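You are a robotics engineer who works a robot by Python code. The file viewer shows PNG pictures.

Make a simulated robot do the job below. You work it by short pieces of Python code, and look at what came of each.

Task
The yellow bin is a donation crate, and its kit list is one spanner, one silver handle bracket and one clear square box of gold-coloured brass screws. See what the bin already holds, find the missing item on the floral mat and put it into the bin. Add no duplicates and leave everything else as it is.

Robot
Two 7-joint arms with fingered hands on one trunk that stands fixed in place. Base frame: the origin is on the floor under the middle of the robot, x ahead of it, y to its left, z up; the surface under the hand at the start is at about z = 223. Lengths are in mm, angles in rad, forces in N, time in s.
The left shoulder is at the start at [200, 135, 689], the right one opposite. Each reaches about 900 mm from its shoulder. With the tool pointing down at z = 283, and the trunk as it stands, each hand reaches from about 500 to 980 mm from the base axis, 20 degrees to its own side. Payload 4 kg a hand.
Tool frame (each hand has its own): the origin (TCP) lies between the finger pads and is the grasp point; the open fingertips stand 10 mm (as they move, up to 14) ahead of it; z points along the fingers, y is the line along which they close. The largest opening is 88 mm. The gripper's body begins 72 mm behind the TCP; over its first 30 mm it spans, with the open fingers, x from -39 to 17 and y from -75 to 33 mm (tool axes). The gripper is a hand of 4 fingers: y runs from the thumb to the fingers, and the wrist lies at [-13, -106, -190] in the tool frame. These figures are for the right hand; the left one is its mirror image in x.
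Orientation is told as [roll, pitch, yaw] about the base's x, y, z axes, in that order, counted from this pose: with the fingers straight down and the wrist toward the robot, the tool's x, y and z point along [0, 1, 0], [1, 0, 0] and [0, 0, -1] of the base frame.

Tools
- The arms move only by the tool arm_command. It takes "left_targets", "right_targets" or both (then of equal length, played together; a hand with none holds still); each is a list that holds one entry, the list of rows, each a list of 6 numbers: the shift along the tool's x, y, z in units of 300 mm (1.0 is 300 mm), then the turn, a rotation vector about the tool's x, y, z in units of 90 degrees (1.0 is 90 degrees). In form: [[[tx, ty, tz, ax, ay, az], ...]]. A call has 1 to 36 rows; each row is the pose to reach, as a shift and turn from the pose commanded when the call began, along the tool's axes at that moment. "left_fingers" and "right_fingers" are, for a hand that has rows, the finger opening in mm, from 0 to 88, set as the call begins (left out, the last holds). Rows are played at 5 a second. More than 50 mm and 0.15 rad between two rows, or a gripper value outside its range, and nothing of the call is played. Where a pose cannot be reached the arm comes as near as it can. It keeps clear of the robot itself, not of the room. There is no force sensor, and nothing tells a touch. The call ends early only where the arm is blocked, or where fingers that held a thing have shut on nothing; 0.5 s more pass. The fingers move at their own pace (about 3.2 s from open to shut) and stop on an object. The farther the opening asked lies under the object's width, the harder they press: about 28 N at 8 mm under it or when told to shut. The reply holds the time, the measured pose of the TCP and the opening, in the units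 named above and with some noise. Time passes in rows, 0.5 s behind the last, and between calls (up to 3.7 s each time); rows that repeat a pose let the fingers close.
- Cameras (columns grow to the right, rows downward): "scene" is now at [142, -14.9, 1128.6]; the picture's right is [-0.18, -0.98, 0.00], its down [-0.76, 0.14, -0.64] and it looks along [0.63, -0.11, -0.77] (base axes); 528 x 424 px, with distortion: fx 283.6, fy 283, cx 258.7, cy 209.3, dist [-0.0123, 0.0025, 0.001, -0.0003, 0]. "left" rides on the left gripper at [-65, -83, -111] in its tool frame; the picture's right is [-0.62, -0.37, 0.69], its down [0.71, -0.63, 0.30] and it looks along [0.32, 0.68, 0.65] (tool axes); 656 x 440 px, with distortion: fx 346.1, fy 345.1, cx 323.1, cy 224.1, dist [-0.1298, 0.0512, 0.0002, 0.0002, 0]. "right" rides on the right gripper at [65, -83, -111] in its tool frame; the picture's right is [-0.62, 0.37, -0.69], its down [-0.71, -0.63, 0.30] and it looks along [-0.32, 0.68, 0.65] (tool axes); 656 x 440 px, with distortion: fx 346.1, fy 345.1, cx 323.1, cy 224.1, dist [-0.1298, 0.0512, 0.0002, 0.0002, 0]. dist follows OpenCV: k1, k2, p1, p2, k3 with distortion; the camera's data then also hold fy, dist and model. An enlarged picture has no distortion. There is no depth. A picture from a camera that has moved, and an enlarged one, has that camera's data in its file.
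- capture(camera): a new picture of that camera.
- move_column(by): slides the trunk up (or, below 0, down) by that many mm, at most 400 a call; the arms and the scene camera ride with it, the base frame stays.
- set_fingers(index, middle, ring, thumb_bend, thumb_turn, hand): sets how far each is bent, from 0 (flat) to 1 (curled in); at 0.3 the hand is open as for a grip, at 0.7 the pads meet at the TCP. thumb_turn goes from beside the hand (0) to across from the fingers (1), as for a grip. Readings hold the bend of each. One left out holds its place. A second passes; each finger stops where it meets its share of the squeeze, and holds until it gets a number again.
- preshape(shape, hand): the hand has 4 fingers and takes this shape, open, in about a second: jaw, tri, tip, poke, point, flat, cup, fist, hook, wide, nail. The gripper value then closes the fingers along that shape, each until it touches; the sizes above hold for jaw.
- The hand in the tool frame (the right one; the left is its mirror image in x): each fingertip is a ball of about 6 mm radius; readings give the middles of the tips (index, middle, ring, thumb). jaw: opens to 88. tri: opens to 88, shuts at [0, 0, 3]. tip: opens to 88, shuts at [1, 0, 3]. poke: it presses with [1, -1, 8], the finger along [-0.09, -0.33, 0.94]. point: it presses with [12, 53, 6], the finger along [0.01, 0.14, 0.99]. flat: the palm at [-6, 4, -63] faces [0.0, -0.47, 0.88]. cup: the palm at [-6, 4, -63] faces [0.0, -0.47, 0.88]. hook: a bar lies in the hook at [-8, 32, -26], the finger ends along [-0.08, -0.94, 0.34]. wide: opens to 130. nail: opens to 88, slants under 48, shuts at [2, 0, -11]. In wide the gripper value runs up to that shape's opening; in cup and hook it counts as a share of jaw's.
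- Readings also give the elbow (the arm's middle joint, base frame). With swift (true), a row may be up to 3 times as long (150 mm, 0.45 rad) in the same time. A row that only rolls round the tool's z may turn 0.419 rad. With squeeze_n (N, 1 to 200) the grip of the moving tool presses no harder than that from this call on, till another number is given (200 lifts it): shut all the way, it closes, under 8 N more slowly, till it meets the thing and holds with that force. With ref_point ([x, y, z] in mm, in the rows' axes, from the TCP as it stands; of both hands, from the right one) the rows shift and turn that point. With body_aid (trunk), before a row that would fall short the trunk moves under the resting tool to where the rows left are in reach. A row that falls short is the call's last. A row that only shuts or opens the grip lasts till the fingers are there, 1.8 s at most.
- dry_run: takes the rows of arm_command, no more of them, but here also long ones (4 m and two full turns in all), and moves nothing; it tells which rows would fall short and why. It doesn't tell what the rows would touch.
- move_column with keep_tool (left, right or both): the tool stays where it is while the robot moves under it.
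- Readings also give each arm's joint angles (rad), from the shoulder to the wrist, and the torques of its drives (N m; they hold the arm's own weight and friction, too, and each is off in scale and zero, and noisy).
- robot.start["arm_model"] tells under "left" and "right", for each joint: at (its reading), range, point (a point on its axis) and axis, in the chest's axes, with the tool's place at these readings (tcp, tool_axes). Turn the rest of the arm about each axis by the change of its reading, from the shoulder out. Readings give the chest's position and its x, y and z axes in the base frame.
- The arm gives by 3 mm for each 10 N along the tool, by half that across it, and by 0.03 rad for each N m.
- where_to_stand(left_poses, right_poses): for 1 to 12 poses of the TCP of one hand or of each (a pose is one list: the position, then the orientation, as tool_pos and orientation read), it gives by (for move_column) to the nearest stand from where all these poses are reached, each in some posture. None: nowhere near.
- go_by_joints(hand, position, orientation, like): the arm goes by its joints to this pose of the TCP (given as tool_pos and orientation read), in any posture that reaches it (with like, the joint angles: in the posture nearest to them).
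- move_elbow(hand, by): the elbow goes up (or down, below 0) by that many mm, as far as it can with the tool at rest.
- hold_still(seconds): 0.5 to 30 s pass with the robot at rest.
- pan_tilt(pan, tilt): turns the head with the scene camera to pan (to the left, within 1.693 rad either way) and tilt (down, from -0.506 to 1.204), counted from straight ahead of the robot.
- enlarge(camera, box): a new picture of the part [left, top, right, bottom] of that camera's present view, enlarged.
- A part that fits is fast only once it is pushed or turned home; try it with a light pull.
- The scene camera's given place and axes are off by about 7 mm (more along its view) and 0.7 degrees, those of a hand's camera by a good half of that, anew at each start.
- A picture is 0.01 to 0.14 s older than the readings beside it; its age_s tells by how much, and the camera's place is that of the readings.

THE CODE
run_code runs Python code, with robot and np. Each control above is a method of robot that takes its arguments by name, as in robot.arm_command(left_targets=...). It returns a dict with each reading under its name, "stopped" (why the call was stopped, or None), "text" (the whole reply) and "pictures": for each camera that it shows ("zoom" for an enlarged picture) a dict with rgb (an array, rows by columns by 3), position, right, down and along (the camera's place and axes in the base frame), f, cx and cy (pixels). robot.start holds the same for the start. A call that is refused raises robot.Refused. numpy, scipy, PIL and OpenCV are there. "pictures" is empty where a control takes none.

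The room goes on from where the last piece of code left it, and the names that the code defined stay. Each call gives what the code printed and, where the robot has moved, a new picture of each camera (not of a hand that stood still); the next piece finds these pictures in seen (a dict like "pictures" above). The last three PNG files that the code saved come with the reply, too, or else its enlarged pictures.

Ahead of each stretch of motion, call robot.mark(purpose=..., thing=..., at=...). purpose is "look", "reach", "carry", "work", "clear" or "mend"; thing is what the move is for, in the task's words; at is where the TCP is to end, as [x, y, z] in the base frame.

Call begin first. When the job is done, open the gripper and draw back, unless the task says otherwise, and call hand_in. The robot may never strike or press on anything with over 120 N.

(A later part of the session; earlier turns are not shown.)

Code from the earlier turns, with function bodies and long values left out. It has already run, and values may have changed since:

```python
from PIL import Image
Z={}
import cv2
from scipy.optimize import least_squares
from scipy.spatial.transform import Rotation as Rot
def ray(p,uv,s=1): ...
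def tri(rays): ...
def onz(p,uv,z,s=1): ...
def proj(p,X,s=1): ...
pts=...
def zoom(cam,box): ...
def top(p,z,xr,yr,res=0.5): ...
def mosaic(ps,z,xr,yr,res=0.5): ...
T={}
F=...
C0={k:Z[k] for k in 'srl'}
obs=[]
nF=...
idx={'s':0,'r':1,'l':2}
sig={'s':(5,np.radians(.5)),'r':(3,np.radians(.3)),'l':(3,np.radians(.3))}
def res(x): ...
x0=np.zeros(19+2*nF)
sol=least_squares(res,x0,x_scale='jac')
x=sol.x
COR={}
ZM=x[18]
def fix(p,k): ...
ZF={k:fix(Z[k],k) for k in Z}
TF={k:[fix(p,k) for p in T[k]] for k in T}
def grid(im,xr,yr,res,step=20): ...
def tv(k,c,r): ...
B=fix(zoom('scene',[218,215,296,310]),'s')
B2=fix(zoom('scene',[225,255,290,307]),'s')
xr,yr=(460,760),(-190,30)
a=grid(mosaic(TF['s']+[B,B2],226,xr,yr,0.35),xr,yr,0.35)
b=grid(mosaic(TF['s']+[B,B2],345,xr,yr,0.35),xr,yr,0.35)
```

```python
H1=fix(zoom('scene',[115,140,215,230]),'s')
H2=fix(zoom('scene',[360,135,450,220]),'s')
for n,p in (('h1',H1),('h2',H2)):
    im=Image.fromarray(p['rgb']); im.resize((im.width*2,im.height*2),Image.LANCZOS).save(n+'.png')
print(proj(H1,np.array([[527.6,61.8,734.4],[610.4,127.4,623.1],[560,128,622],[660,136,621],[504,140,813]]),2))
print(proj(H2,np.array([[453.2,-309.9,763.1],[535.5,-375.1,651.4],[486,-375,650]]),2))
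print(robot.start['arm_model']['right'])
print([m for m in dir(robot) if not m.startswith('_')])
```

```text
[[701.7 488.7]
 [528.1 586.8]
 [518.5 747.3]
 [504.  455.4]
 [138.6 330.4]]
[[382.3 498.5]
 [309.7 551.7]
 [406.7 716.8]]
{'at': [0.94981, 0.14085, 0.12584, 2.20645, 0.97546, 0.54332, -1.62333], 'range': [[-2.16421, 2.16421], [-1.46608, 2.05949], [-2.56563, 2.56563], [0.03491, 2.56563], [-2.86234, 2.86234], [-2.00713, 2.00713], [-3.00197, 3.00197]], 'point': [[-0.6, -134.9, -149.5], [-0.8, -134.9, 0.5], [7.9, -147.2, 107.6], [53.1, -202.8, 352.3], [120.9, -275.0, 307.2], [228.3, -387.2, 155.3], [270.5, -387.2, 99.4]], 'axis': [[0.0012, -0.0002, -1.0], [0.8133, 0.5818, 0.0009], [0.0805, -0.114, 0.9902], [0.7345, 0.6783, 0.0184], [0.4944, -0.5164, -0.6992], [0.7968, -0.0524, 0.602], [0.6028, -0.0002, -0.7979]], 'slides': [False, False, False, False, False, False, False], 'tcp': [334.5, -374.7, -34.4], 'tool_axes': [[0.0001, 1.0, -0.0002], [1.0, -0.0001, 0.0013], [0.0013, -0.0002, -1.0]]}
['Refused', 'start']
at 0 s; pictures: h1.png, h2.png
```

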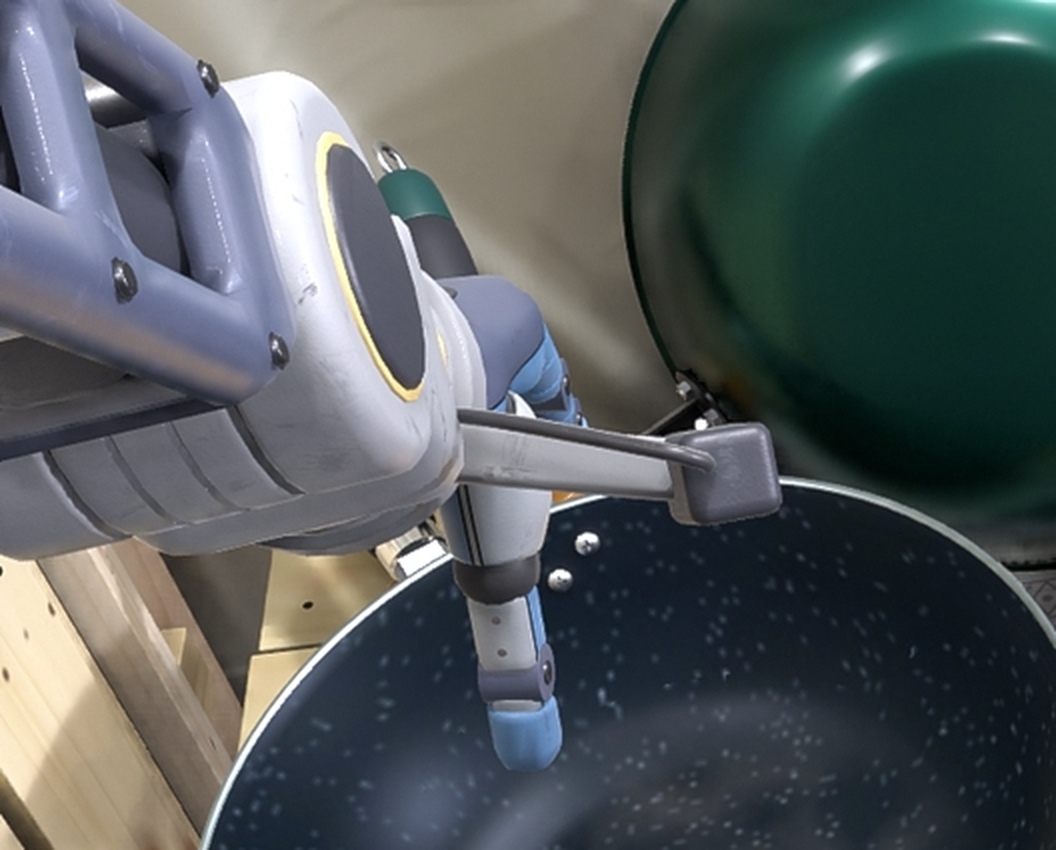

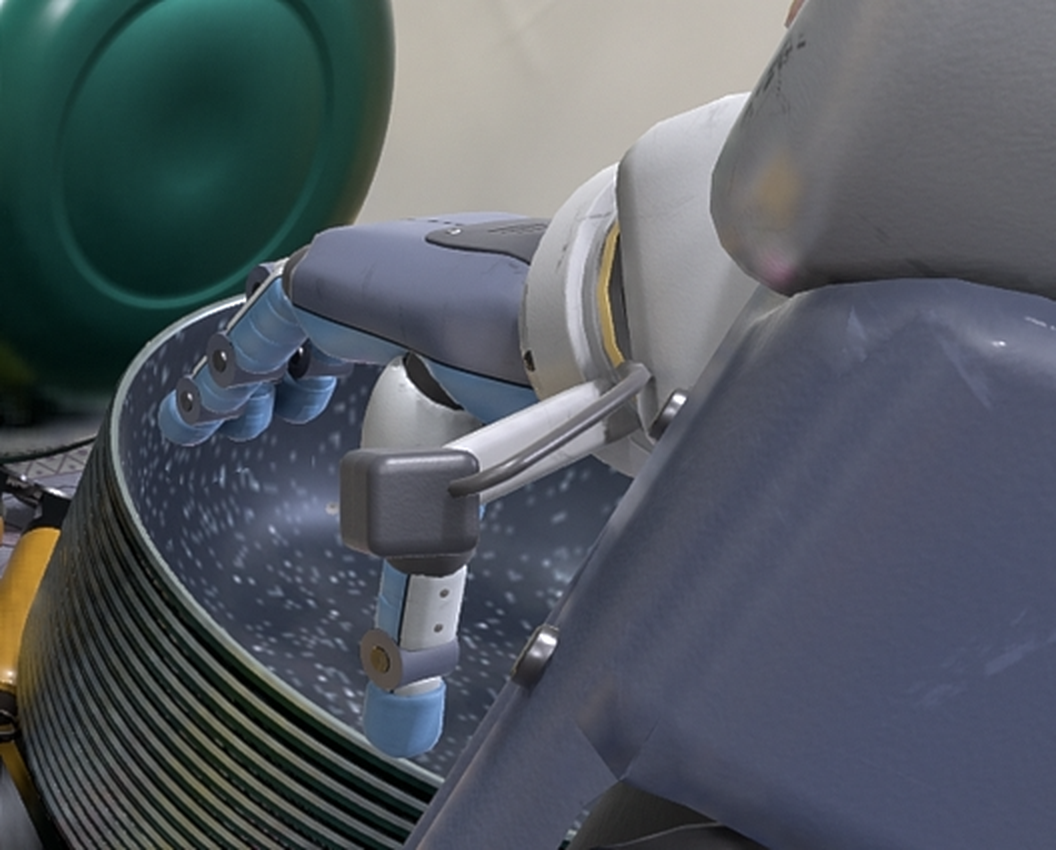

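```python
R0=np.array([[0,1,0],[1,0,0],[0,0,-1.]]).T
def Rm(rpy): return Rot.from_euler('xyz',rpy).as_matrix()@R0
cmd={'p':np.array(robot.start['right_tool_pos']),'R':Rm(robot.start['right_orientation'])}
def rows_for(poses,p0=None,Rr=None):
    p0=cmd['p'] if p0 is None else p0;Rr=cmd['R'] if Rr is None else Rr
    return [[float(v) for v in list(Rr.T@(p-p0)/300)+list(Rot.from_matrix(Rr.T@R).as_rotvec()/(np.pi/2))] for p,R in poses]
Rg=Rm([0,0,np.radians(12)])
P=[(np.array(p,float),Rg) for p in [(858,-293,325),(858,-293,245),(858,-293,400),(620,-75,400),(630,-75,248)]]
print(robot.dry_run(right_targets=[rows_for(P)])['text'])
S=fix(robot.start['pictures']['scene'],'s');Rr=fix(robot.start['pictures']['right'],'r')
for z in (223,300,400):print(z,onz(S,(360,190),z),onz(Rr,(240,320),z),onz(Rr,(300,290),z))
```

```text
every row is in reach
right fingertips at the last pose, as now bent (base frame): [[677.0, -59.0, 248.0], [681.0, -73.0, 247.0], [684.0, -86.0, 250.0], [581.0, -85.0, 249.0]]
223 [ 907.3 -596.1  223. ] [ 698.2 -535.9  223. ] [ 832.9 -612.5  223. ]
300 [ 842.1 -546.8  300. ] [ 663.6 -503.5  300. ] [ 778.9 -569.1  300. ]
400 [ 757.5 -482.9  400. ] [ 618.6 -461.5  400. ] [ 708.9 -512.8  400. ]
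at 0 s; pictures: scene
```

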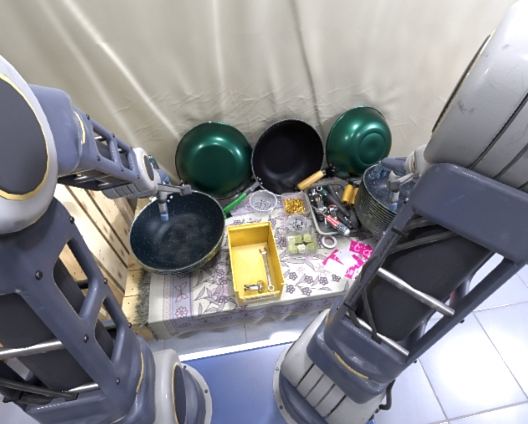

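```python
from scipy.spatial.transform import Slerp
from math import comb
def bez(ctrl,n,R1=None,ease=True,p0=None,Ra=None):
    c=np.array([cmd['p'] if p0 is None else p0]+list(ctrl),float);m=len(c)-1
    t=np.linspace(0,1,400);C=sum(comb(m,i)*((1-t)**(m-i)*t**i)[:,None]*c[i] for i in range(m+1))
    L=np.r_[0,np.cumsum(np.linalg.norm(np.diff(C,axis=0),axis=1))]
    u=np.arange(1,n+1)/n
    s=(0.75*(3*u**2-2*u**3)+0.25*u) if ease else u
    Ra=cmd['R'] if Ra is None else Ra;R1=Ra if R1 is None else R1
    sl=Slerp([0,1],Rot.from_matrix([Ra,R1]))
    return [(np.array([np.interp(k*L[-1],L,C[:,j]) for j in range(3)]),sl(min(k,1)).as_matrix()) for k in s]
def show(r):
    for k in ('stopped','time','right_tool_pos','right_orientation','right_grip_width','right_bend','right_fingertips','right_joint angles','right_joint torques','chest position'):print(k,r[k])
def go(poses,**kw):
    r=robot.arm_command(right_targets=[rows_for(poses)],**kw)
    cmd['p'],cmd['R']=poses[-1][0].copy(),poses[-1][1].copy()
    show(r);return r
robot.mark(purpose='reach',thing='clear square box of brass screws',at=[858,-292,245])
r=robot.preshape(shape='wide',hand='right');show(r)
Rg=Rm([0,0,np.radians(12)])
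r1=go(bez([(800,-300,520),(858,-292,400),(858,-292,320)],16,Rg),right_fingers=130)
```

```text
stopped None
time 0.9
right_tool_pos [535.1, -375.0, 651.5]
right_orientation [-0.001, 0.001, 0.0]
right_grip_width 119.0
right_bend [0.12, 0.16, 0.15, 0.0, 1.0]
right_fingertips [[5.5, 67.8, -7.8], [-9.6, 69.5, -9.8], [-23.1, 67.6, -11.3], [-0.1, -69.8, -11.8]]
right_joint angles [0.949, 0.14, 0.126, 2.206, 0.972, 0.545, -1.621]
right_joint torques [0.32, -8.38, 0.1, -4.71, 0.25, 0.02, -0.1]
chest position [201.2, -0.0, 688.3]
stopped None
time 5.6
right_tool_pos [857.0, -291.8, 323.0]
right_orientation [0.005, 0.001, 0.212]
right_grip_width 130.1
right_bend [0.13, 0.15, 0.12, 0.0, 1.0]
right_fingertips [[4.4, 69.8, -12.7], [-8.6, 70.9, -10.7], [-22.9, 71.1, -14.3], [-0.4, -71.1, -12.7]]
right_joint angles [0.428, 1.337, 0.176, 1.138, 0.974, 0.244, -1.546]
right_joint torques [0.56, -20.05, 1.29, -4.2, 0.06, 0.08, -0.04]
chest position [201.3, -0.7, 689.3]
at 6 s; pictures: scene, right
```

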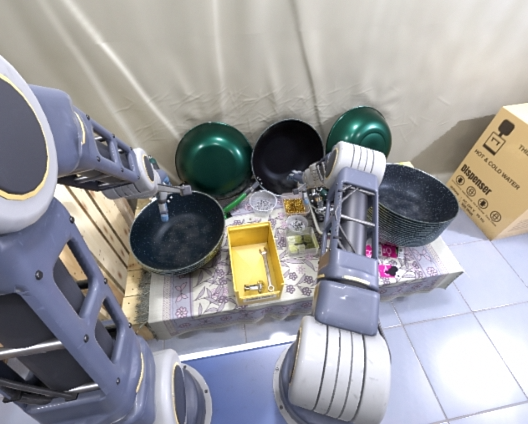

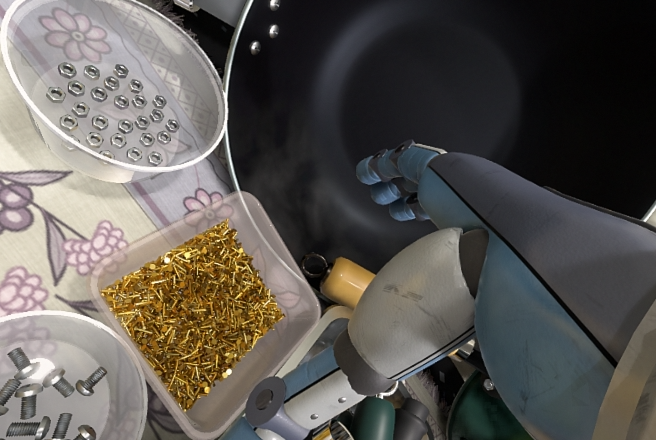

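```python
Rs=Rm(robot.start['right_orientation'])
def fixr(p,r):
    Rt=Rm(r['right_orientation']);D=Rt@Rs.T
    t,R=COR['r'];q=dict(p);q['position']=p['position']+D@t;RR=D@R.as_matrix()@D.T
    for a in('right','down','along'):q[a]=RR@p[a]
    return q
P1=robot.capture(camera='right')['pictures']['right']
P1z=zoom('right',[60,170,400,440])
Q=fixr(P1,r1);Qz=fixr(P1z,r1)
xr,yr=(700,980),(-420,-120)
Image.fromarray(grid(mosaic([Q,Qz],ZM,xr,yr,0.3),xr,yr,0.3)).save('t223.png')
Image.fromarray(grid(mosaic([Q,Qz],255,xr,yr,0.3),xr,yr,0.3)).save('t255.png')
S1=zoom('scene',[265,155,345,232]);S1f=fix(S1,'s')
def tips(r):return np.array(r['right_tool_pos'])+np.array(r['right_fingertips'])@Rm(r['right_orientation']).T
im=cv2.resize(S1['rgb'],None,fx=2,fy=2,interpolation=cv2.INTER_CUBIC)
for u in proj(S1f,tips(r1),2):cv2.circle(im,tuple(int(a) for a in u),3,(255,0,0),-1)
Image.fromarray(im).save('s1.png')
print(tips(r1));print(proj(Q,tips(r1)),proj(P1,tips(r1)));print(Q['position'],S1['position'])
```

```text
[[ 924.3 -272.9  335.7]
 [ 928.1 -285.3  333.6]
 [ 931.4 -299.3  337.1]
 [ 787.6 -307.2  335.8]]
[[371.2 178.7]
 [382.4 196.8]
 [402.  213.2]
 [240.3 474.1]] [[369.4 181.1]
 [380.4 198.8]
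 [399.6 214.8]
 [241.2 463.8]]
[ 766.1 -246.2  431. ] [ 142.5  -14.9 1129.4]
at 6 s; pictures: t223.png, t255.png, s1.png
```

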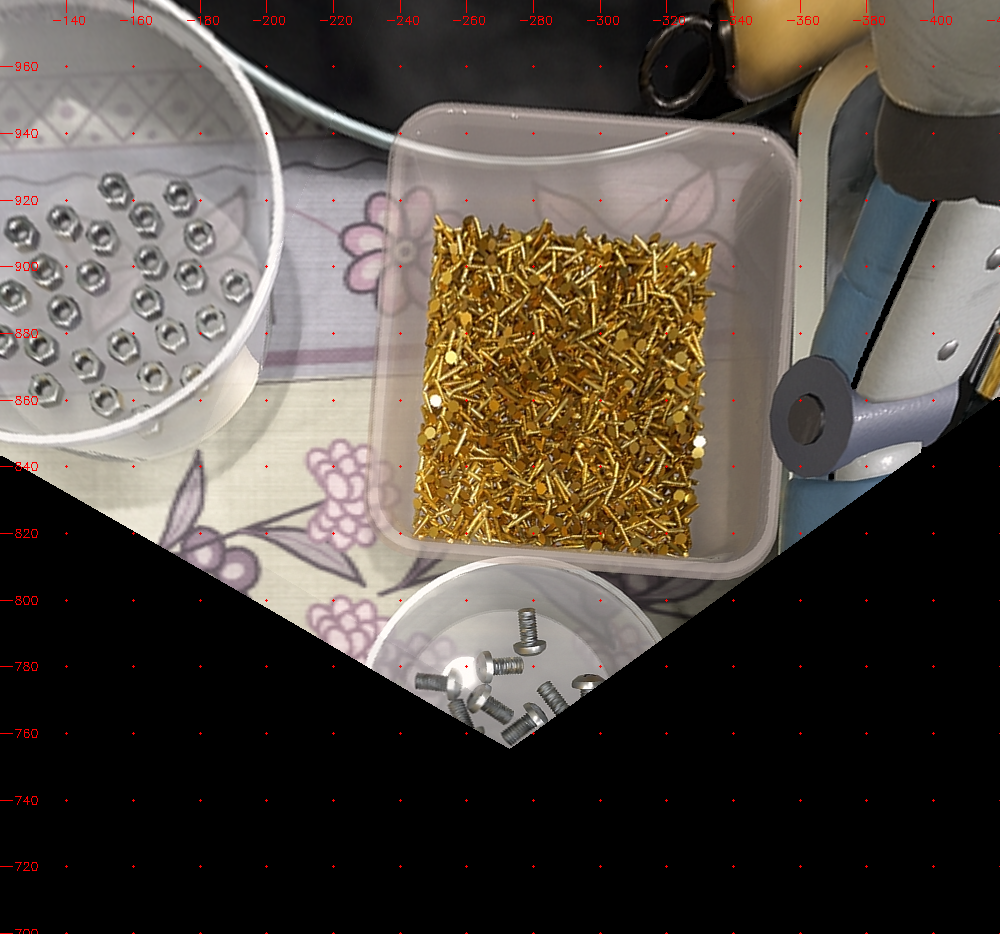

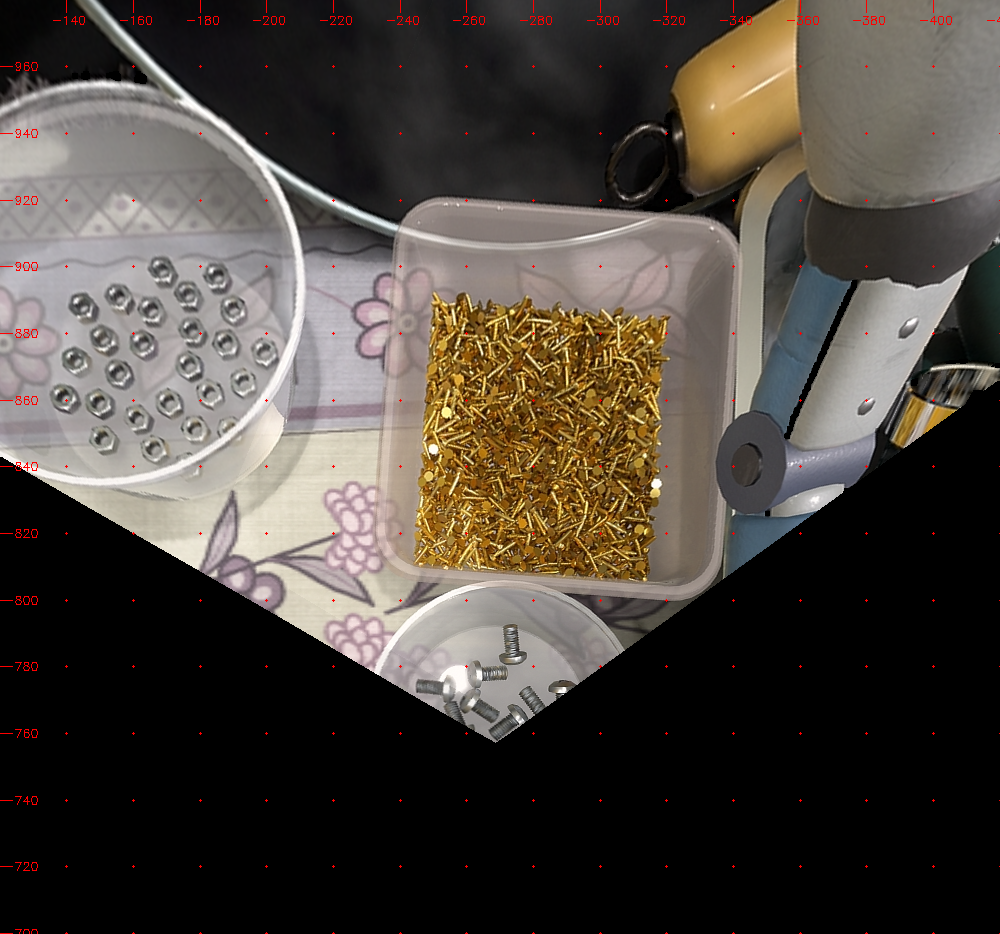

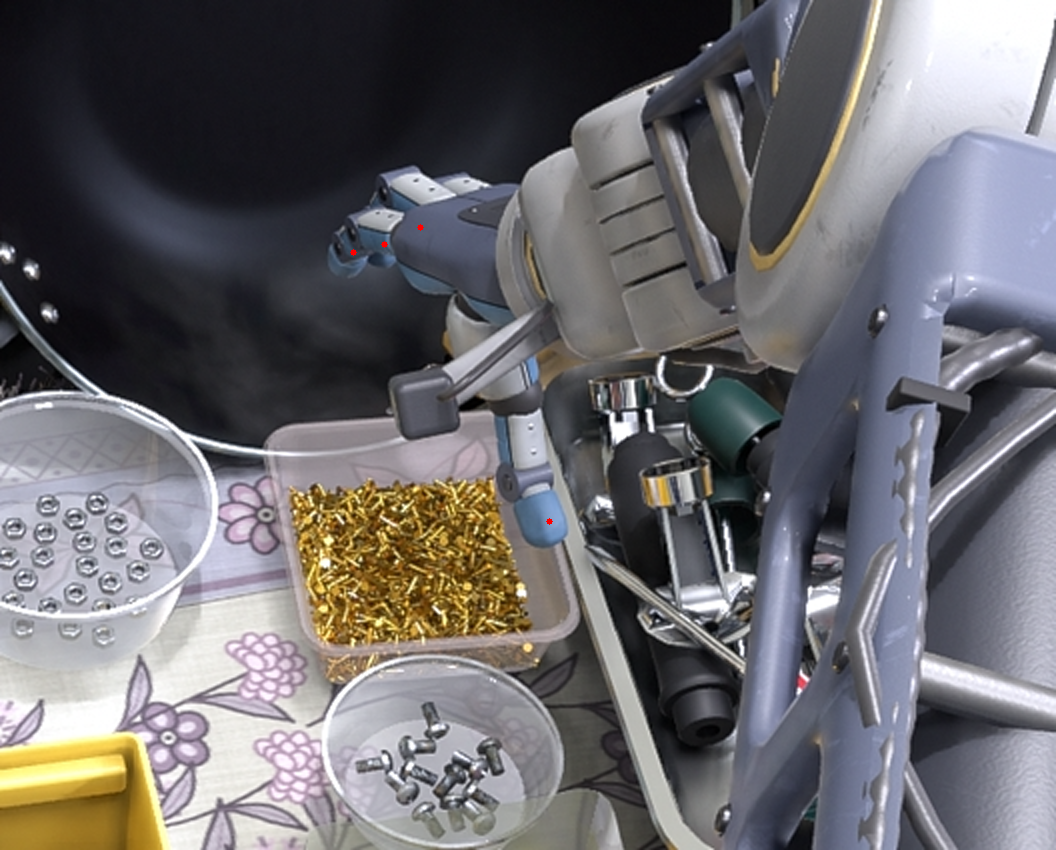

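```python
F1=zoom('right',[335,125,475,230])
F2=zoom('right',[200,170,380,330])
for n,p in (('f1',F1),('f2',F2)):
    im=Image.fromarray(p['rgb']); im.resize((im.width*2,im.height*2),Image.LANCZOS).save(n+'.png')
a=robot.start['pictures']['right']['rgb'][130:440,200:520]
Image.fromarray(a).resize((320*3,310*3),Image.LANCZOS).save('f0.png')
```

```text
at 6 s; pictures: f1.png, f2.png, f0.png
```

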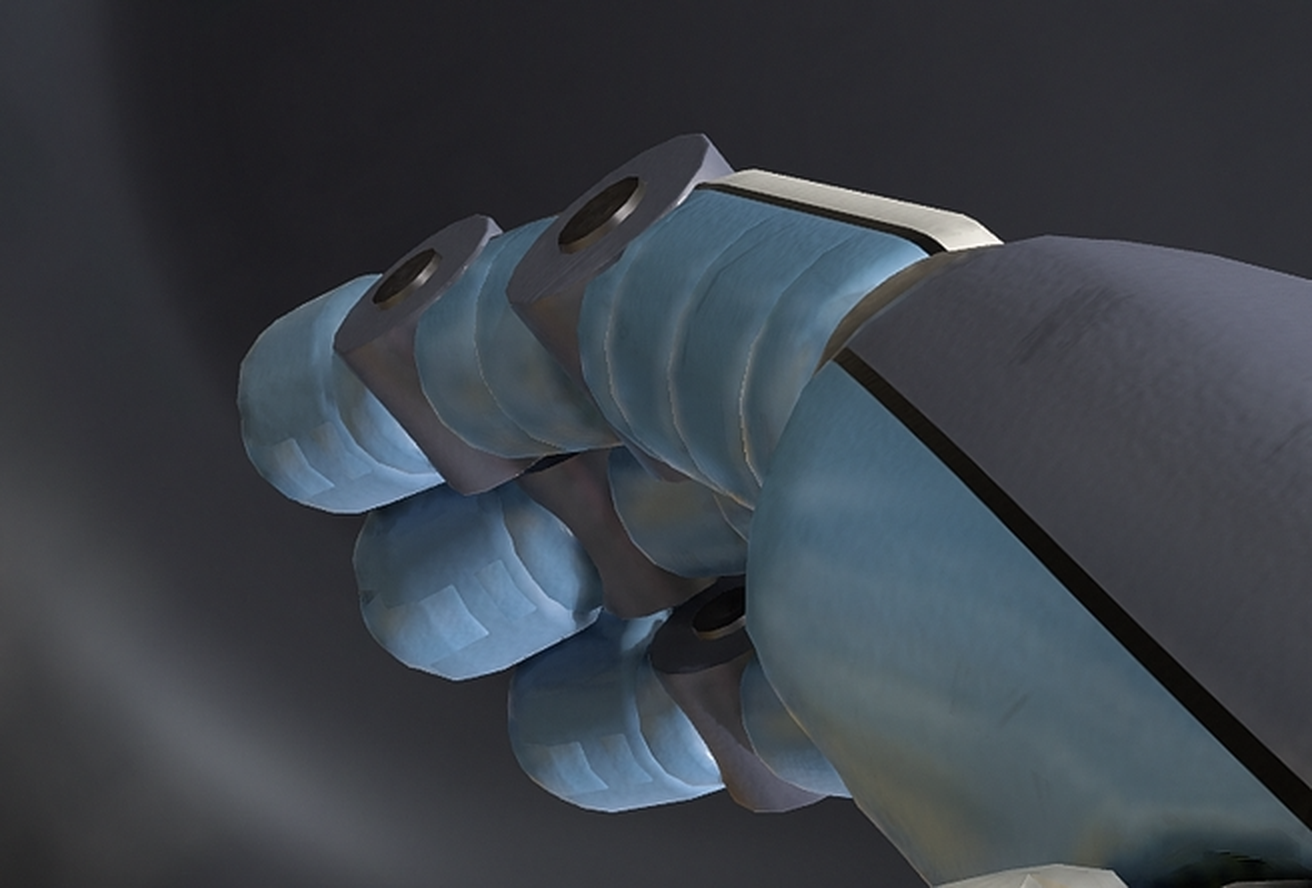

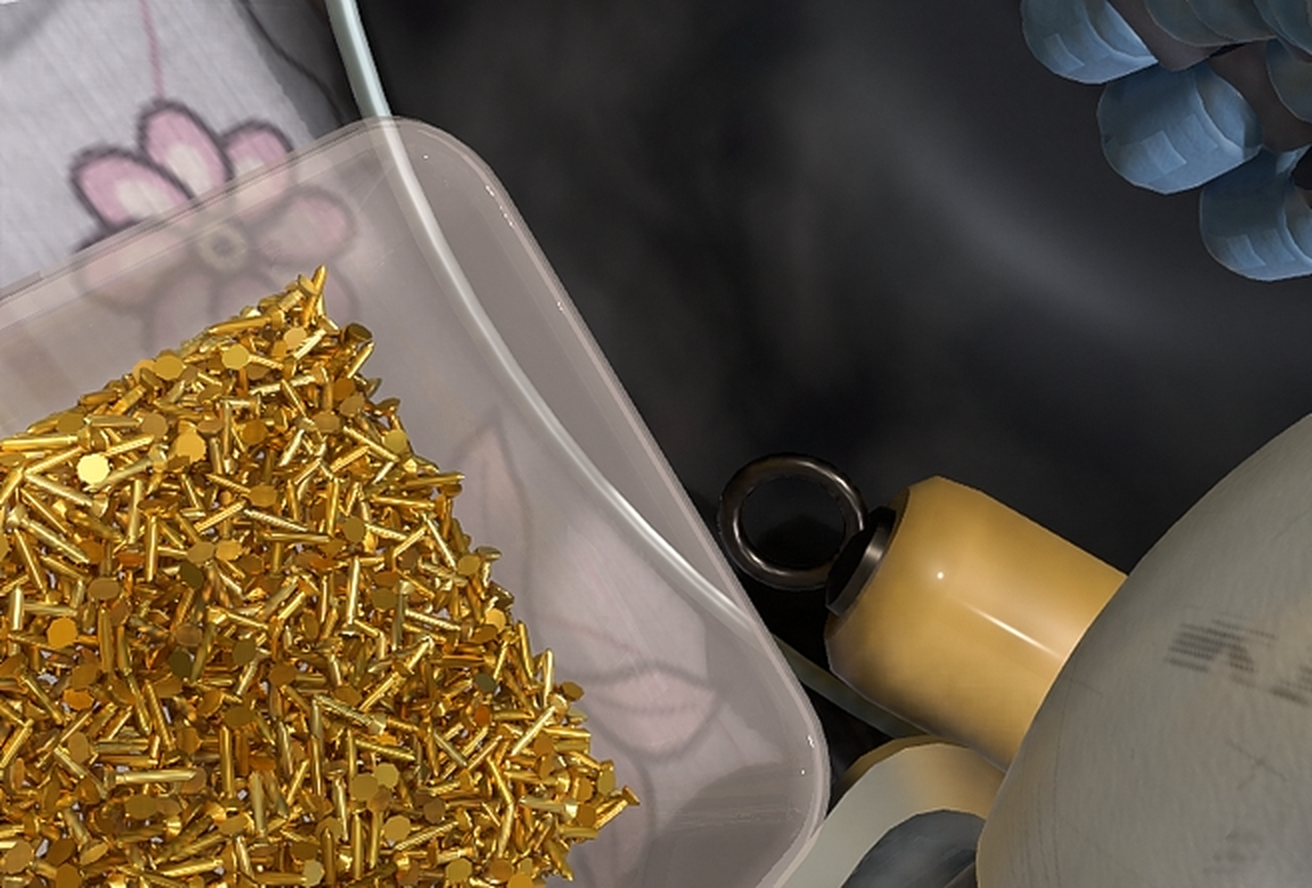

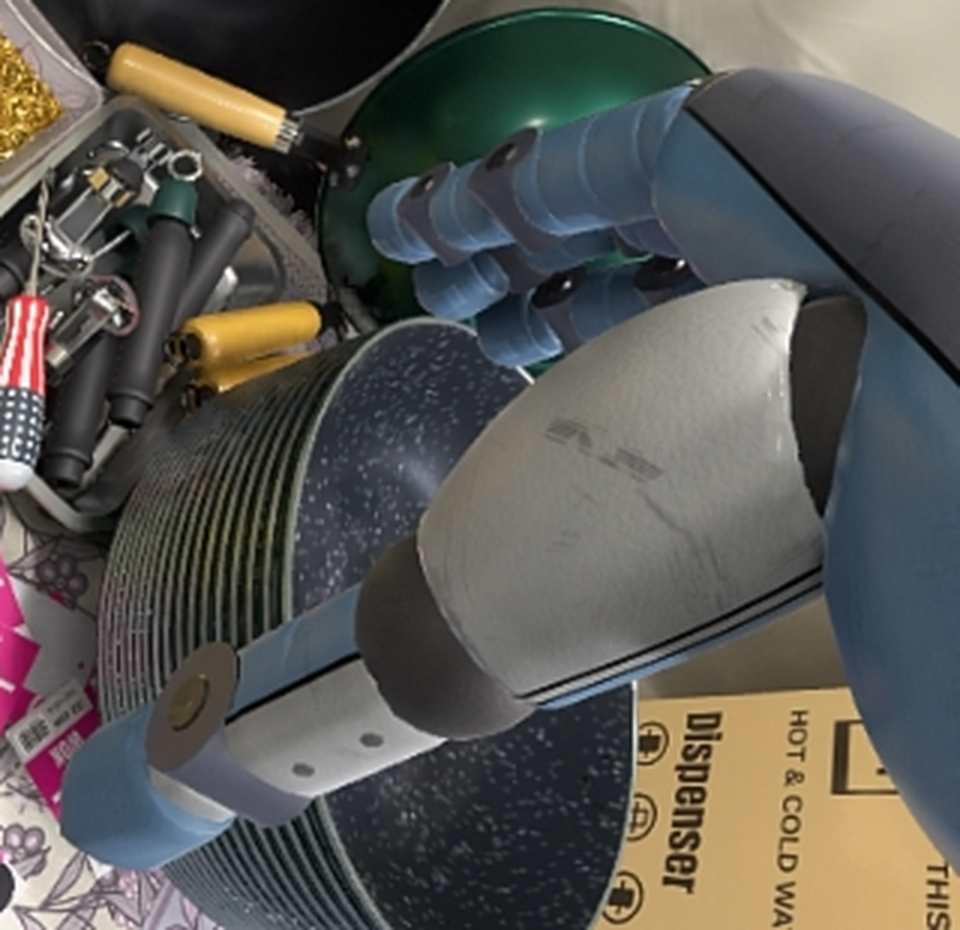

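```python
def toolray(p,r,uv,s=1):
    o,d=ray(p,uv,s);R=Rm(r['right_orientation']);return R.T@(o-np.array(r['right_tool_pos'])),R.T@d
def onx(p,r,uv,x,s=1):
    o,d=toolray(p,r,uv,s);return o+d*(x-o[0])/d[0]
P0=robot.start['pictures']['right'];r0=robot.start
f=lambda u,v:(200+u/3,130+v/3)
print('jaw thumb tip',onx(P0,r0,f(135,803),0.5),'IP',onx(P0,r0,f(187,702),7.5),onx(P0,r0,f(235,738),0.5),'MCP',onx(P0,r0,f(470,635),0.5))
print('jaw idx tip',onx(P0,r0,f(402,222),5.6),'DIP',onx(P0,r0,f(440,215),5.6),'PIP',onx(P0,r0,f(525,190),5.6))
print('wide thumb IP',onx(P1,r1,(263,399),7.),'MCP',onx(P1,r1,(371,362),0))
print('wide idx tip',onx(F1,r1,(345,400),4.4,2),'DIP',onx(F1,r1,(405,277),10.4,2),'PIP',onx(F1,r1,(598,213),11,2))
# two-view
def t2(p,uv,s,q,uq,sq,r):
    X,e=tri([ray(p,uv,s),ray(q,uq,sq)]);return Rm(r['right_orientation']).T@(X-np.array(r['right_tool_pos'])),e
print('wide IP',t2(P1,(263,399),1,S1f,(508+6,483-4),2,r1),'MCP',t2(P1,(371,362),1,S1f,(516+6,393-4),2,r1))
print('wide idx tip',t2(F1,(345,400),2,S1f,(346+6,259-4),2,r1),'DIP',t2(F1,(405,277),2,S1f,(340+6,249-4),2,r1),'PIP',t2(F1,(598,213),2,S1f,(351+6,234-4),2,r1))
print('jaw tip',t2(P0,f(135,803),1,H2,(403,722),2,r0),'IP',t2(P0,f(187,702),1,H2,(377,659),2,r0))
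print('ring',tri([ray(fixr(F2,r1),(793,520),2),ray(ZF['s'],pts['ring']['s'],2),ray(ZF['r'],pts['ring']['r'],2)]))
print('flower',tri([ray(fixr(F2,r1),(222,247),2)]+[ray(ZF[k],pts['flower'][k],2) for k in 'srl']))
print('screw tip',tri([ray(fixr(F2,r1),(322,267),2),ray(ZF['r'],(627,215),2),ray(ZF['s'],(326,338),2)]))
```

```text
jaw thumb tip [  0.5 -50.9   2.4] IP [  7.5 -42.1  -9.4] [  0.5 -42.3 -10.7] MCP [  0.5 -31.1 -41.2]
jaw idx tip [ 5.6 62.   9.3] DIP [ 5.6 57.2 -2.6] PIP [  5.6  51.6 -23.8]
wide thumb IP [  7.  -54.8 -19.2] MCP [  0.  -39.  -48.6]
wide idx tip [ 4.4 84.9 -7.3] DIP [ 10.4  84.7 -17. ] PIP [ 11.   75.6 -35.5]
wide IP (array([  5.6, -54.3, -18.2]), [0.7, 0.7]) MCP (array([ -2.5, -38. , -45.3]), [1.1, 1.1])
wide idx tip (array([ 13.1,  57.8, -24.4]), [1.1, 1.1]) DIP (array([ 19.2,  53.1, -35.3]), [1.6, 1.6]) PIP (array([ 20.1,  45. , -50.4]), [1.3, 1.3])
jaw tip (array([  1.7, -51.3,   0.8]), [0.3, 0.3]) IP (array([  9.7, -43.6, -13.2]), [0.0, 0.0])
ring (array([ 938.2, -315.4,  243.7]), [2.0, 1.0, 1.0])
flower (array([ 903.1, -242.1,  222.1]), [1.7, 0.7, 0.5, 0.6])
screw tip (array([ 905.5, -251.2,  233.6]), [1.8, 0.4, 1.4])
at 6 s; pictures: none, as the robot has not moved
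```

```python
def tv2(cam,c,r,z):
    X=np.array([980-.3*r,-120-.3*c,z]);v=X-cam['position'];return cam['position'],v/np.linalg.norm(v)
W={'s':(ZF['s'],260,[(150,10),(190,95),(330,228),(400,258),(520,279),(600,268),(690,236)]),
'r':(ZF['r'],260,[(85,10),(150,90),(300,208),(400,252),(550,278),(650,266),(720,240)]),
'l':(ZF['l'],260,[(178,10),(205,105),(330,248),(400,266),(460,270)]),
'q':(Q,255,[(85,8),(150,78),(300,195),(400,231),(520,244),(600,236),(660,218)])}
for z in (222,226,230,234,238):
    out=[]
    for k,(cam,z0,ps) in W.items():
        A=[]
        for c,r in ps:
            o,d=tv2(cam,c,r,z0);A.append(o+d*(z-o[2])/d[2])
        A=np.array(A)[2:];pf=np.polyfit(A[:,1],A[:,0],2);ym=-pf[1]/2/pf[0]
        out.append((k,round(np.polyval(pf,ym),1),round(ym,1)))
    print(z,[(k,float(a),float(b)) for k,a,b in out])
rays=[tv2(cam,c,r,z0) for cam,z0,ps in W.values() for c,r in ps]
rays+=[ray(Rr,uv) for uv in [(360,85),(345,35),(352,124),(215,15),(194,43)]]+[ray(S,uv) for uv in [(290,119),(323,150),(252,160)]]
def rw(x):
    n=np.array([x[3],x[4],1]);n/=np.linalg.norm(n)
    return [np.linalg.norm(o+d*((x[:3]-o)@n)/(d@n)-x[:3])-x[5] for o,d in rays]
s=least_squares(rw,[1000,-280,360,-1.5,0,160]);n=np.array([s.x[3],s.x[4],1]);n/=np.linalg.norm(n)
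dn=np.array([0,0,-1.])+n*n[2];dn/=np.linalg.norm(dn)
print(s.x,np.round(n,2).tolist(),s.fun,'lowest',s.x[:3]+dn*s.x[5])
Rg=Rm([0,np.radians(15),np.radians(-4)]);print(np.round(Rg,2).tolist())
P=[(np.array(p,float),Rg) for p in [(920,-276,280),(912,-276,248),(890,-276,400),(650,-60,400),(655,-58,251)]]
print(robot.dry_run(right_targets=[rows_for(P)])['text'])
```

```text
222 [('s', 929.6, -286.6), ('r', 930.1, -281.1), ('l', 928.7, -281.2), ('q', 933.0, -277.6)]
226 [('s', 926.1, -285.4), ('r', 926.6, -281.3), ('l', 925.6, -278.5), ('q', 929.8, -277.0)]
230 [('s', 922.6, -284.2), ('r', 923.0, -281.5), ('l', 922.5, -275.8), ('q', 926.6, -276.4)]
234 [('s', 919.1, -283.0), ('r', 919.5, -281.7), ('l', 919.3, -273.2), ('q', 923.4, -275.8)]
238 [('s', 915.7, -281.9), ('r', 916.0, -281.9), ('l', 916.2, -270.5), ('q', 920.2, -275.2)]
[1000.6 -288.1  363.9   -2.    -0.4  158.5] [-0.88, -0.17, 0.44] [-1.3 -0.9 -2.1 -1.9  0.7  1.7  2.3  1.6  1.6 -0.2 -1.  -0.   1.4  1.9
  1.5  0.4  0.6  0.4  1.1  0.1  0.3  0.1 -2.  -2.9 -1.6 -1.1 -0.4  0.4
  1.3  0.1  0.7 -0.6 -1.7 -0.8] lowest [ 932.7 -301.   221.3]
[[0.07, 0.96, -0.26], [1.0, -0.07, 0.02], [0.0, -0.26, -0.97]]
right hand would fall short: row 1, 2, 3 (row 1: the arm is stretched; short by 19.0 mm and 0.087 rad; another posture of the arm reaches the last pose; with body_aid the robot looks for a place from which the rows are in reach)
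right fingertips at the last pose, as now bent (base frame): [[726.0, -57.0, 248.0], [726.0, -71.0, 245.0], [726.0, -85.0, 248.0], [590.0, -53.0, 284.0]]
at 6 s; pictures: scene
```

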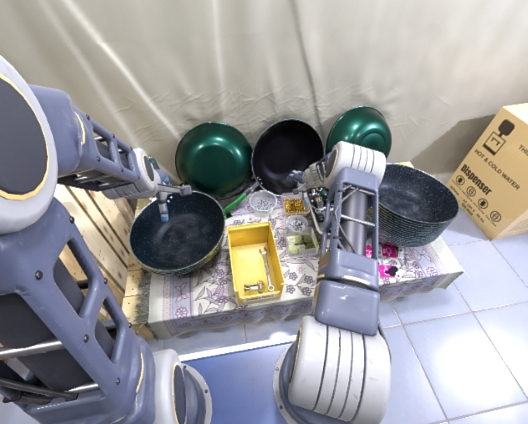

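```python
robot.mark(purpose='reach',thing='clear square box of brass screws',at=[912,-276,248])
r=robot.move_column(by=-135,keep_tool='right');show(r);print(r['left_tool_pos'])
Rg=Rm([0,np.radians(12),np.radians(-4)])
P=[(np.array(p,float),Rg) for p in [(919,-276,282),(912,-276,248),(912,-276,310)]]
d=robot.dry_run(right_targets=[rows_for(P)]);print(d['text'])
d0=robot.dry_run(right_targets=[[[0,0,0,0,0,0]]]);print(d0['text']);print(tips(r))
if 'every row is in reach' in d['text'] and np.linalg.norm(np.array(r['right_tool_pos'])-cmd['p'])<5:
    r2=go(bez([(905,-278,322),(921,-276,310),(919,-276,283)],16,Rg),right_fingers=22)
```

```text
stopped None
time 8.3
right_tool_pos [857.1, -291.3, 322.5]
right_orientation [0.005, 0.002, 0.212]
right_grip_width 130.1
right_bend [0.13, 0.15, 0.12, 0.0, 1.0]
right_fingertips [[4.4, 69.8, -12.7], [-8.6, 70.9, -10.7], [-22.9, 71.1, -14.3], [-0.4, -71.1, -12.7]]
right_joint angles [0.337, 1.038, 0.009, 1.286, 0.925, 0.396, -1.339]
right_joint torques [0.13, -19.04, 0.29, -5.37, 0.18, -0.1, -0.1]
chest position [201.7, -0.1, 552.0]
[611.5, 126.5, 490.1]
every row is in reach
right fingertips at the last pose, as now bent (base frame): [[982.0, -276.0, 309.0], [981.0, -290.0, 307.0], [981.0, -304.0, 310.0], [844.0, -271.0, 339.0]]
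every row is in reach
right fingertips at the last pose, as now bent (base frame): [[924.0, -273.0, 334.0], [928.0, -286.0, 332.0], [931.0, -300.0, 335.0], [787.0, -307.0, 334.0]]
[[ 924.4 -272.4  335.1]
 [ 928.3 -284.8  333. ]
 [ 931.5 -298.8  336.5]
 [ 787.7 -306.7  335.3]]
stopped None
time 12.0
right_tool_pos [917.0, -275.9, 282.5]
right_orientation [0.006, 0.212, -0.069]
right_grip_width 23.0
right_bend [0.6, 0.61, 0.6, 0.59, 1.0]
right_fingertips [[5.1, 17.2, 2.8], [-8.3, 17.2, 3.2], [-23.3, 17.7, -0.3], [-0.1, -17.0, 2.4]]
right_joint angles [0.093, 1.408, -0.49, 0.607, 0.714, 0.792, -0.419]
right_joint torques [0.42, -21.51, -1.72, -5.08, 0.12, -0.43, -0.14]
chest position [201.7, -0.1, 552.0]
at 12 s; pictures: scene, right, left
```

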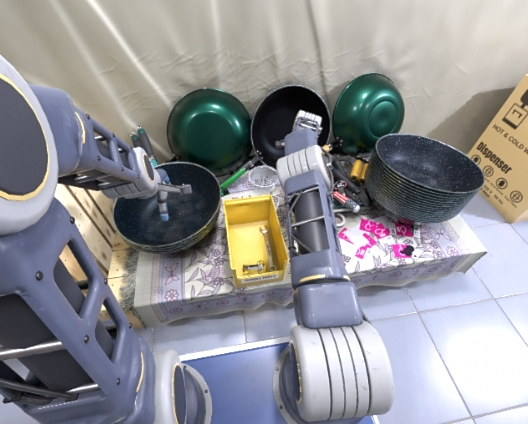

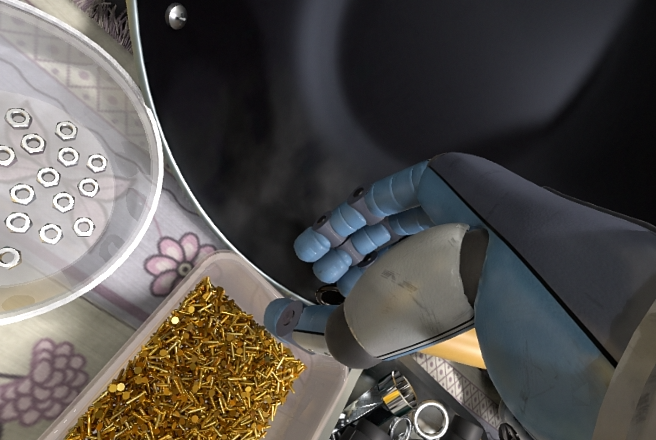

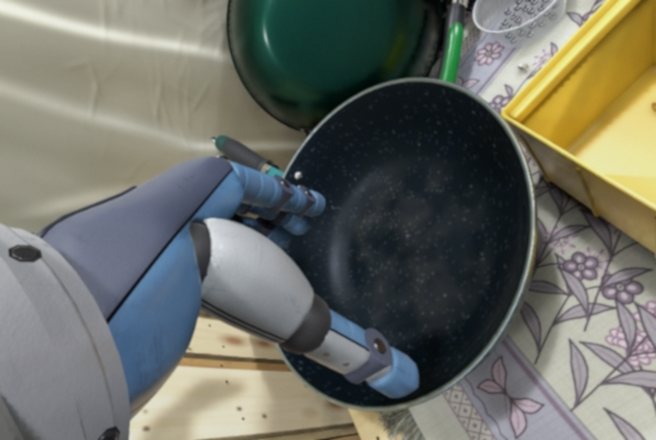

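```python
P2=seen['right'];P2z=zoom('right',[130,190,430,390])
Q2=fixr(P2,r2);Q2z=fixr(P2z,r2)
xr,yr=(820,970),(-360,-210)
outs=[]
for ps in ([Q2,Q2z],[P2,P2z]):
    im=grid(mosaic(ps,255,xr,yr,0.22),xr,yr,0.22,10)
    for t in tips(r2):cv2.circle(im,(int((yr[1]-t[1])/.22),int((xr[1]-t[0])/.22)),int(6/.22),(0,255,0),1)
    outs.append(im)
Image.fromarray(np.hstack(outs)).save('a.png')
im=cv2.resize(P2z['rgb'],None,fx=2,fy=2,interpolation=cv2.INTER_CUBIC)
for u in proj(Q2z,tips(r2),2):cv2.circle(im,tuple(int(a) for a in u),3,(255,0,0),-1)
for u in proj(P2z,tips(r2),2):cv2.circle(im,tuple(int(a) for a in u),3,(0,255,0),-1)
Image.fromarray(im).save('b.png')
L2=fix(zoom('left',[480,0,656,190]),'l')
im=Image.fromarray(L2['rgb']); im.resize((im.width*2,im.height*2),Image.LANCZOS).save('c.png')
print(tips(r2))
```

```text
[[ 933.5 -271.9  276.2]
 [ 932.5 -285.3  275.7]
 [ 932.7 -300.3  278.9]
 [ 899.9 -274.8  283.7]]
at 12 s; pictures: a.png, b.png, c.png
```

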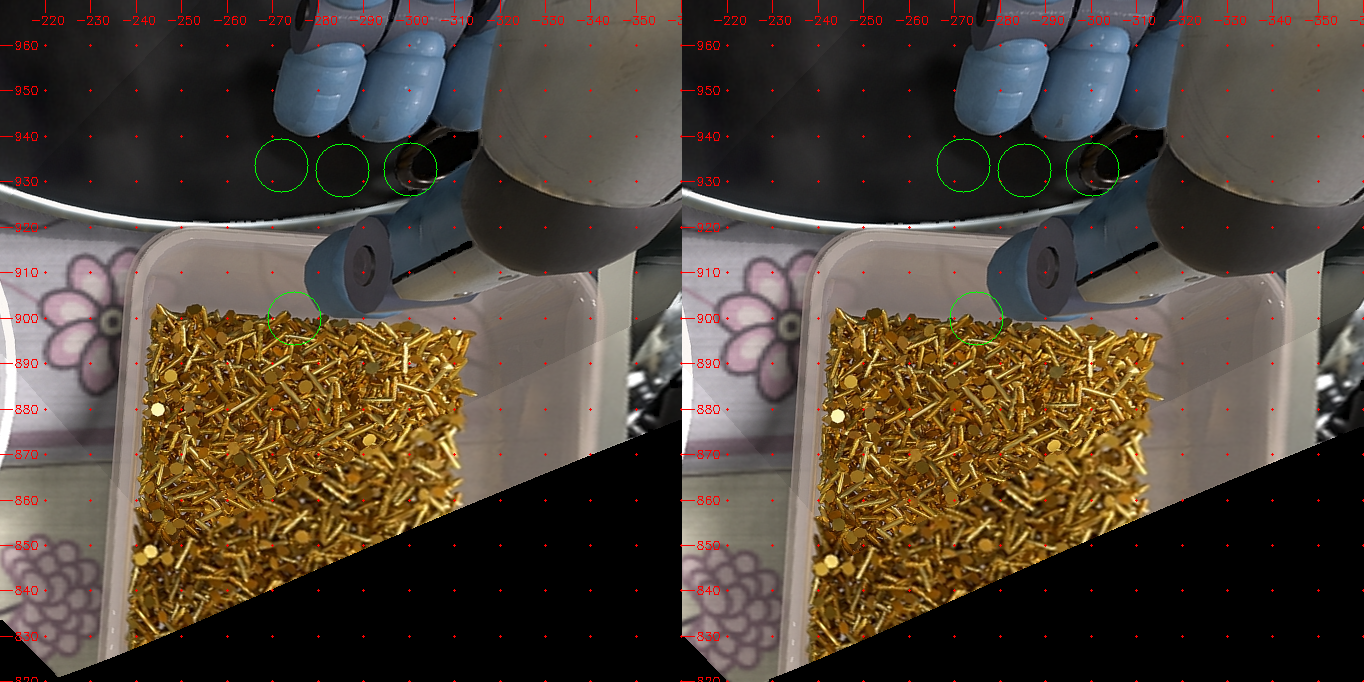

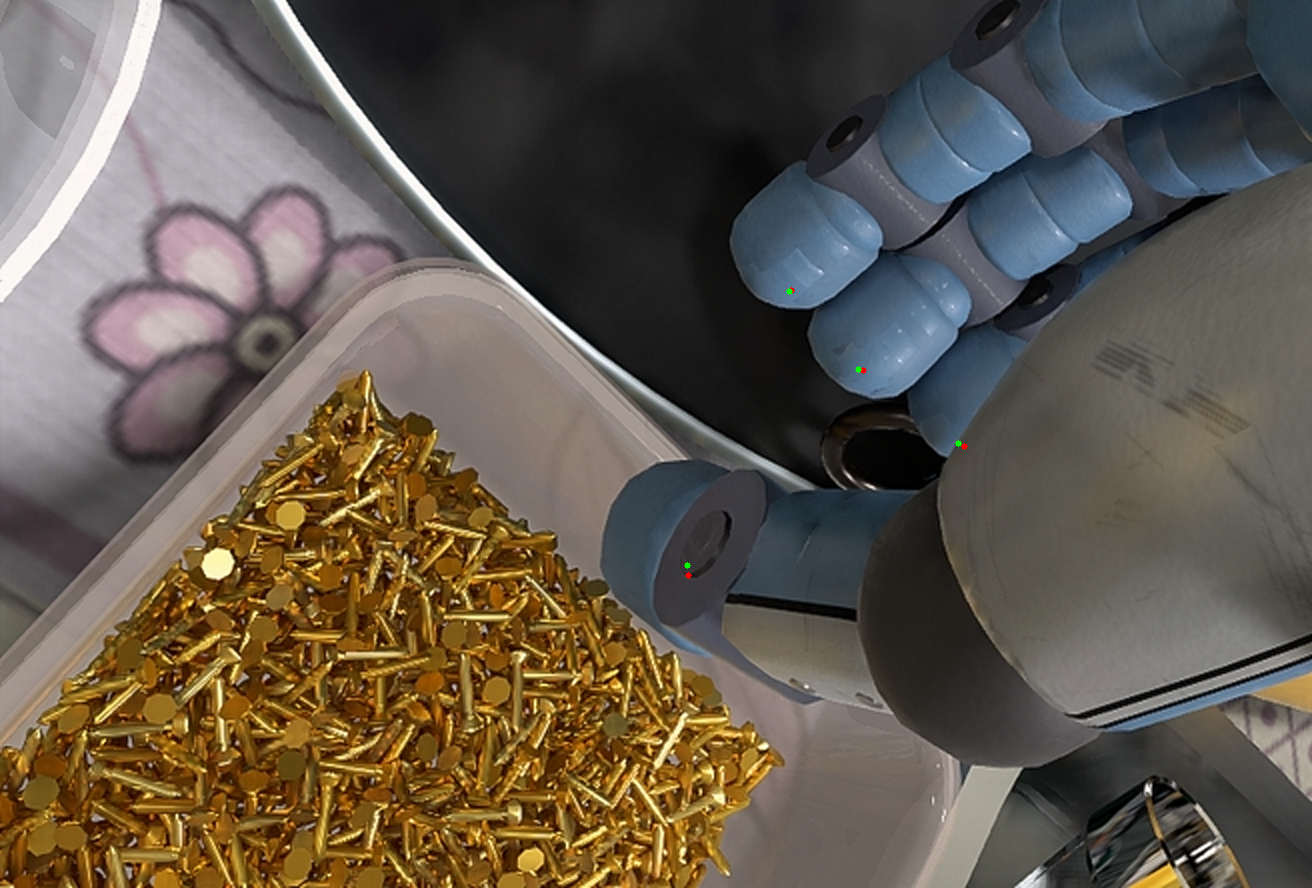

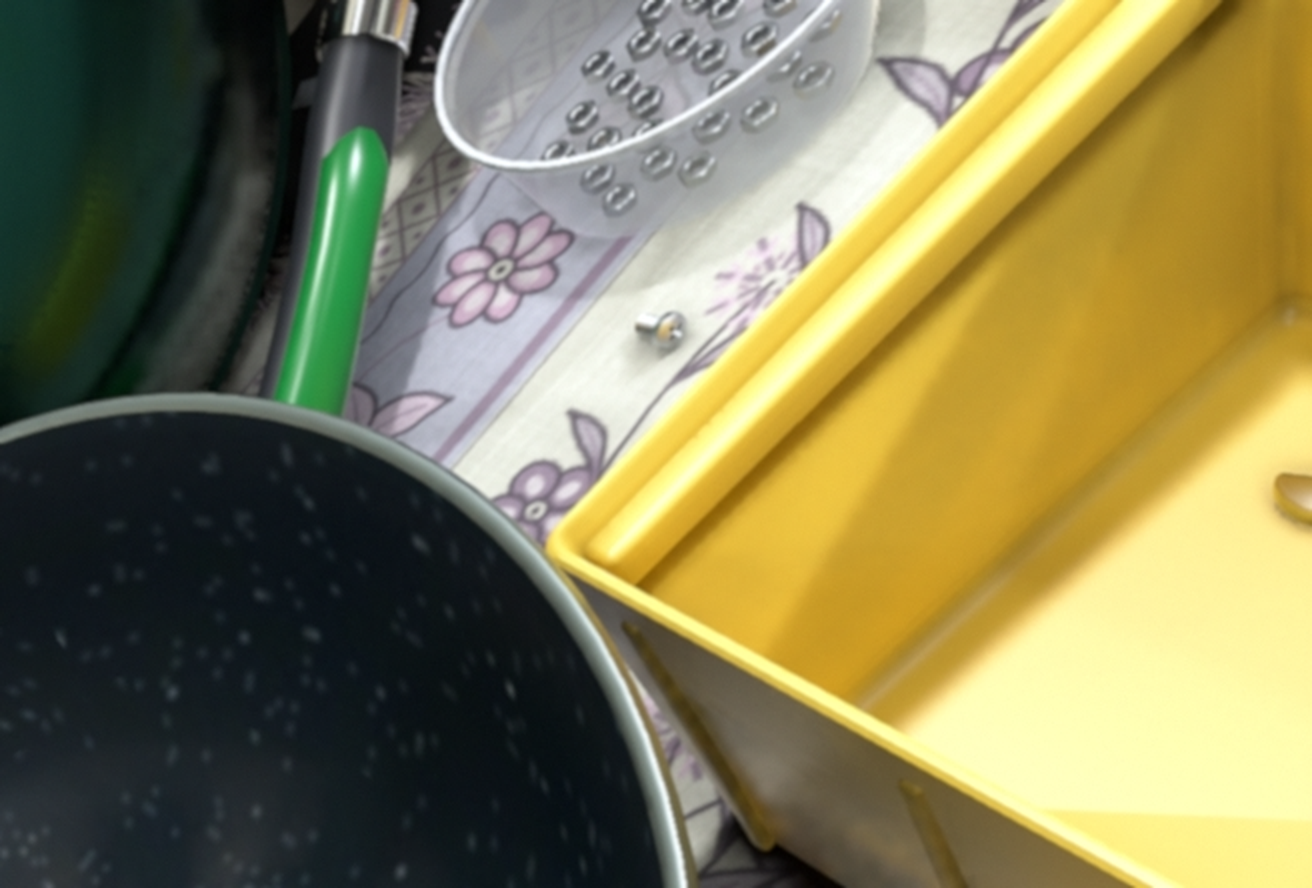

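```python
r3=go(bez([(913,-274.5,247.5)],6),right_fingers=18)
print(tips(r3))
Image.fromarray(r3['pictures']['right']['rgb']).save('a.png') if 'right' in r3['pictures'] else None
if r3['stopped'] is None and np.linalg.norm(np.array(r3['right_tool_pos'])-cmd['p'])<4:
    r4=go([(cmd['p'],cmd['R'])],right_fingers=0)
    print(tips(r4))
```

```text
stopped None
time 13.5
right_tool_pos [912.1, -273.1, 249.8]
right_orientation [0.006, 0.211, -0.069]
right_grip_width 16.3
right_bend [0.62, 0.62, 0.62, 0.63, 1.0]
right_fingertips [[5.2, 15.3, 3.7], [-8.8, 14.9, 2.8], [-23.2, 16.4, 0.4], [-0.7, -16.7, 3.3]]
right_joint angles [0.093, 1.45, -0.466, 0.625, 0.719, 0.731, -0.44]
right_joint torques [0.85, -20.8, -2.21, -5.54, 0.02, -0.25, -0.05]
chest position [201.7, -0.1, 552.0]
[[ 926.6 -268.9  243. ]
 [ 925.4 -282.8  243.9]
 [ 926.4 -297.3  245.8]
 [ 895.1 -272.6  250.1]]
stopped None
time 14.6
right_tool_pos [912.1, -273.6, 249.7]
right_orientation [0.006, 0.211, -0.069]
right_grip_width 0.3
right_bend [0.71, 0.71, 0.7, 0.7, 1.0]
right_fingertips [[3.7, 5.2, 2.9], [-8.6, 5.4, 1.7], [-24.5, 4.1, 1.0], [-0.5, -5.6, 2.1]]
right_joint angles [0.094, 1.45, -0.466, 0.623, 0.719, 0.733, -0.44]
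right_joint torques [0.37, -21.16, -1.42, -5.47, 0.2, -0.36, -0.08]
chest position [201.7, -0.1, 551.9]
[[ 916.8 -270.2  245.8]
 [ 916.4 -282.5  246.9]
 [ 914.2 -298.3  247.7]
 [ 906.2 -273.7  248.8]]
at 15 s; pictures: scene, right
```

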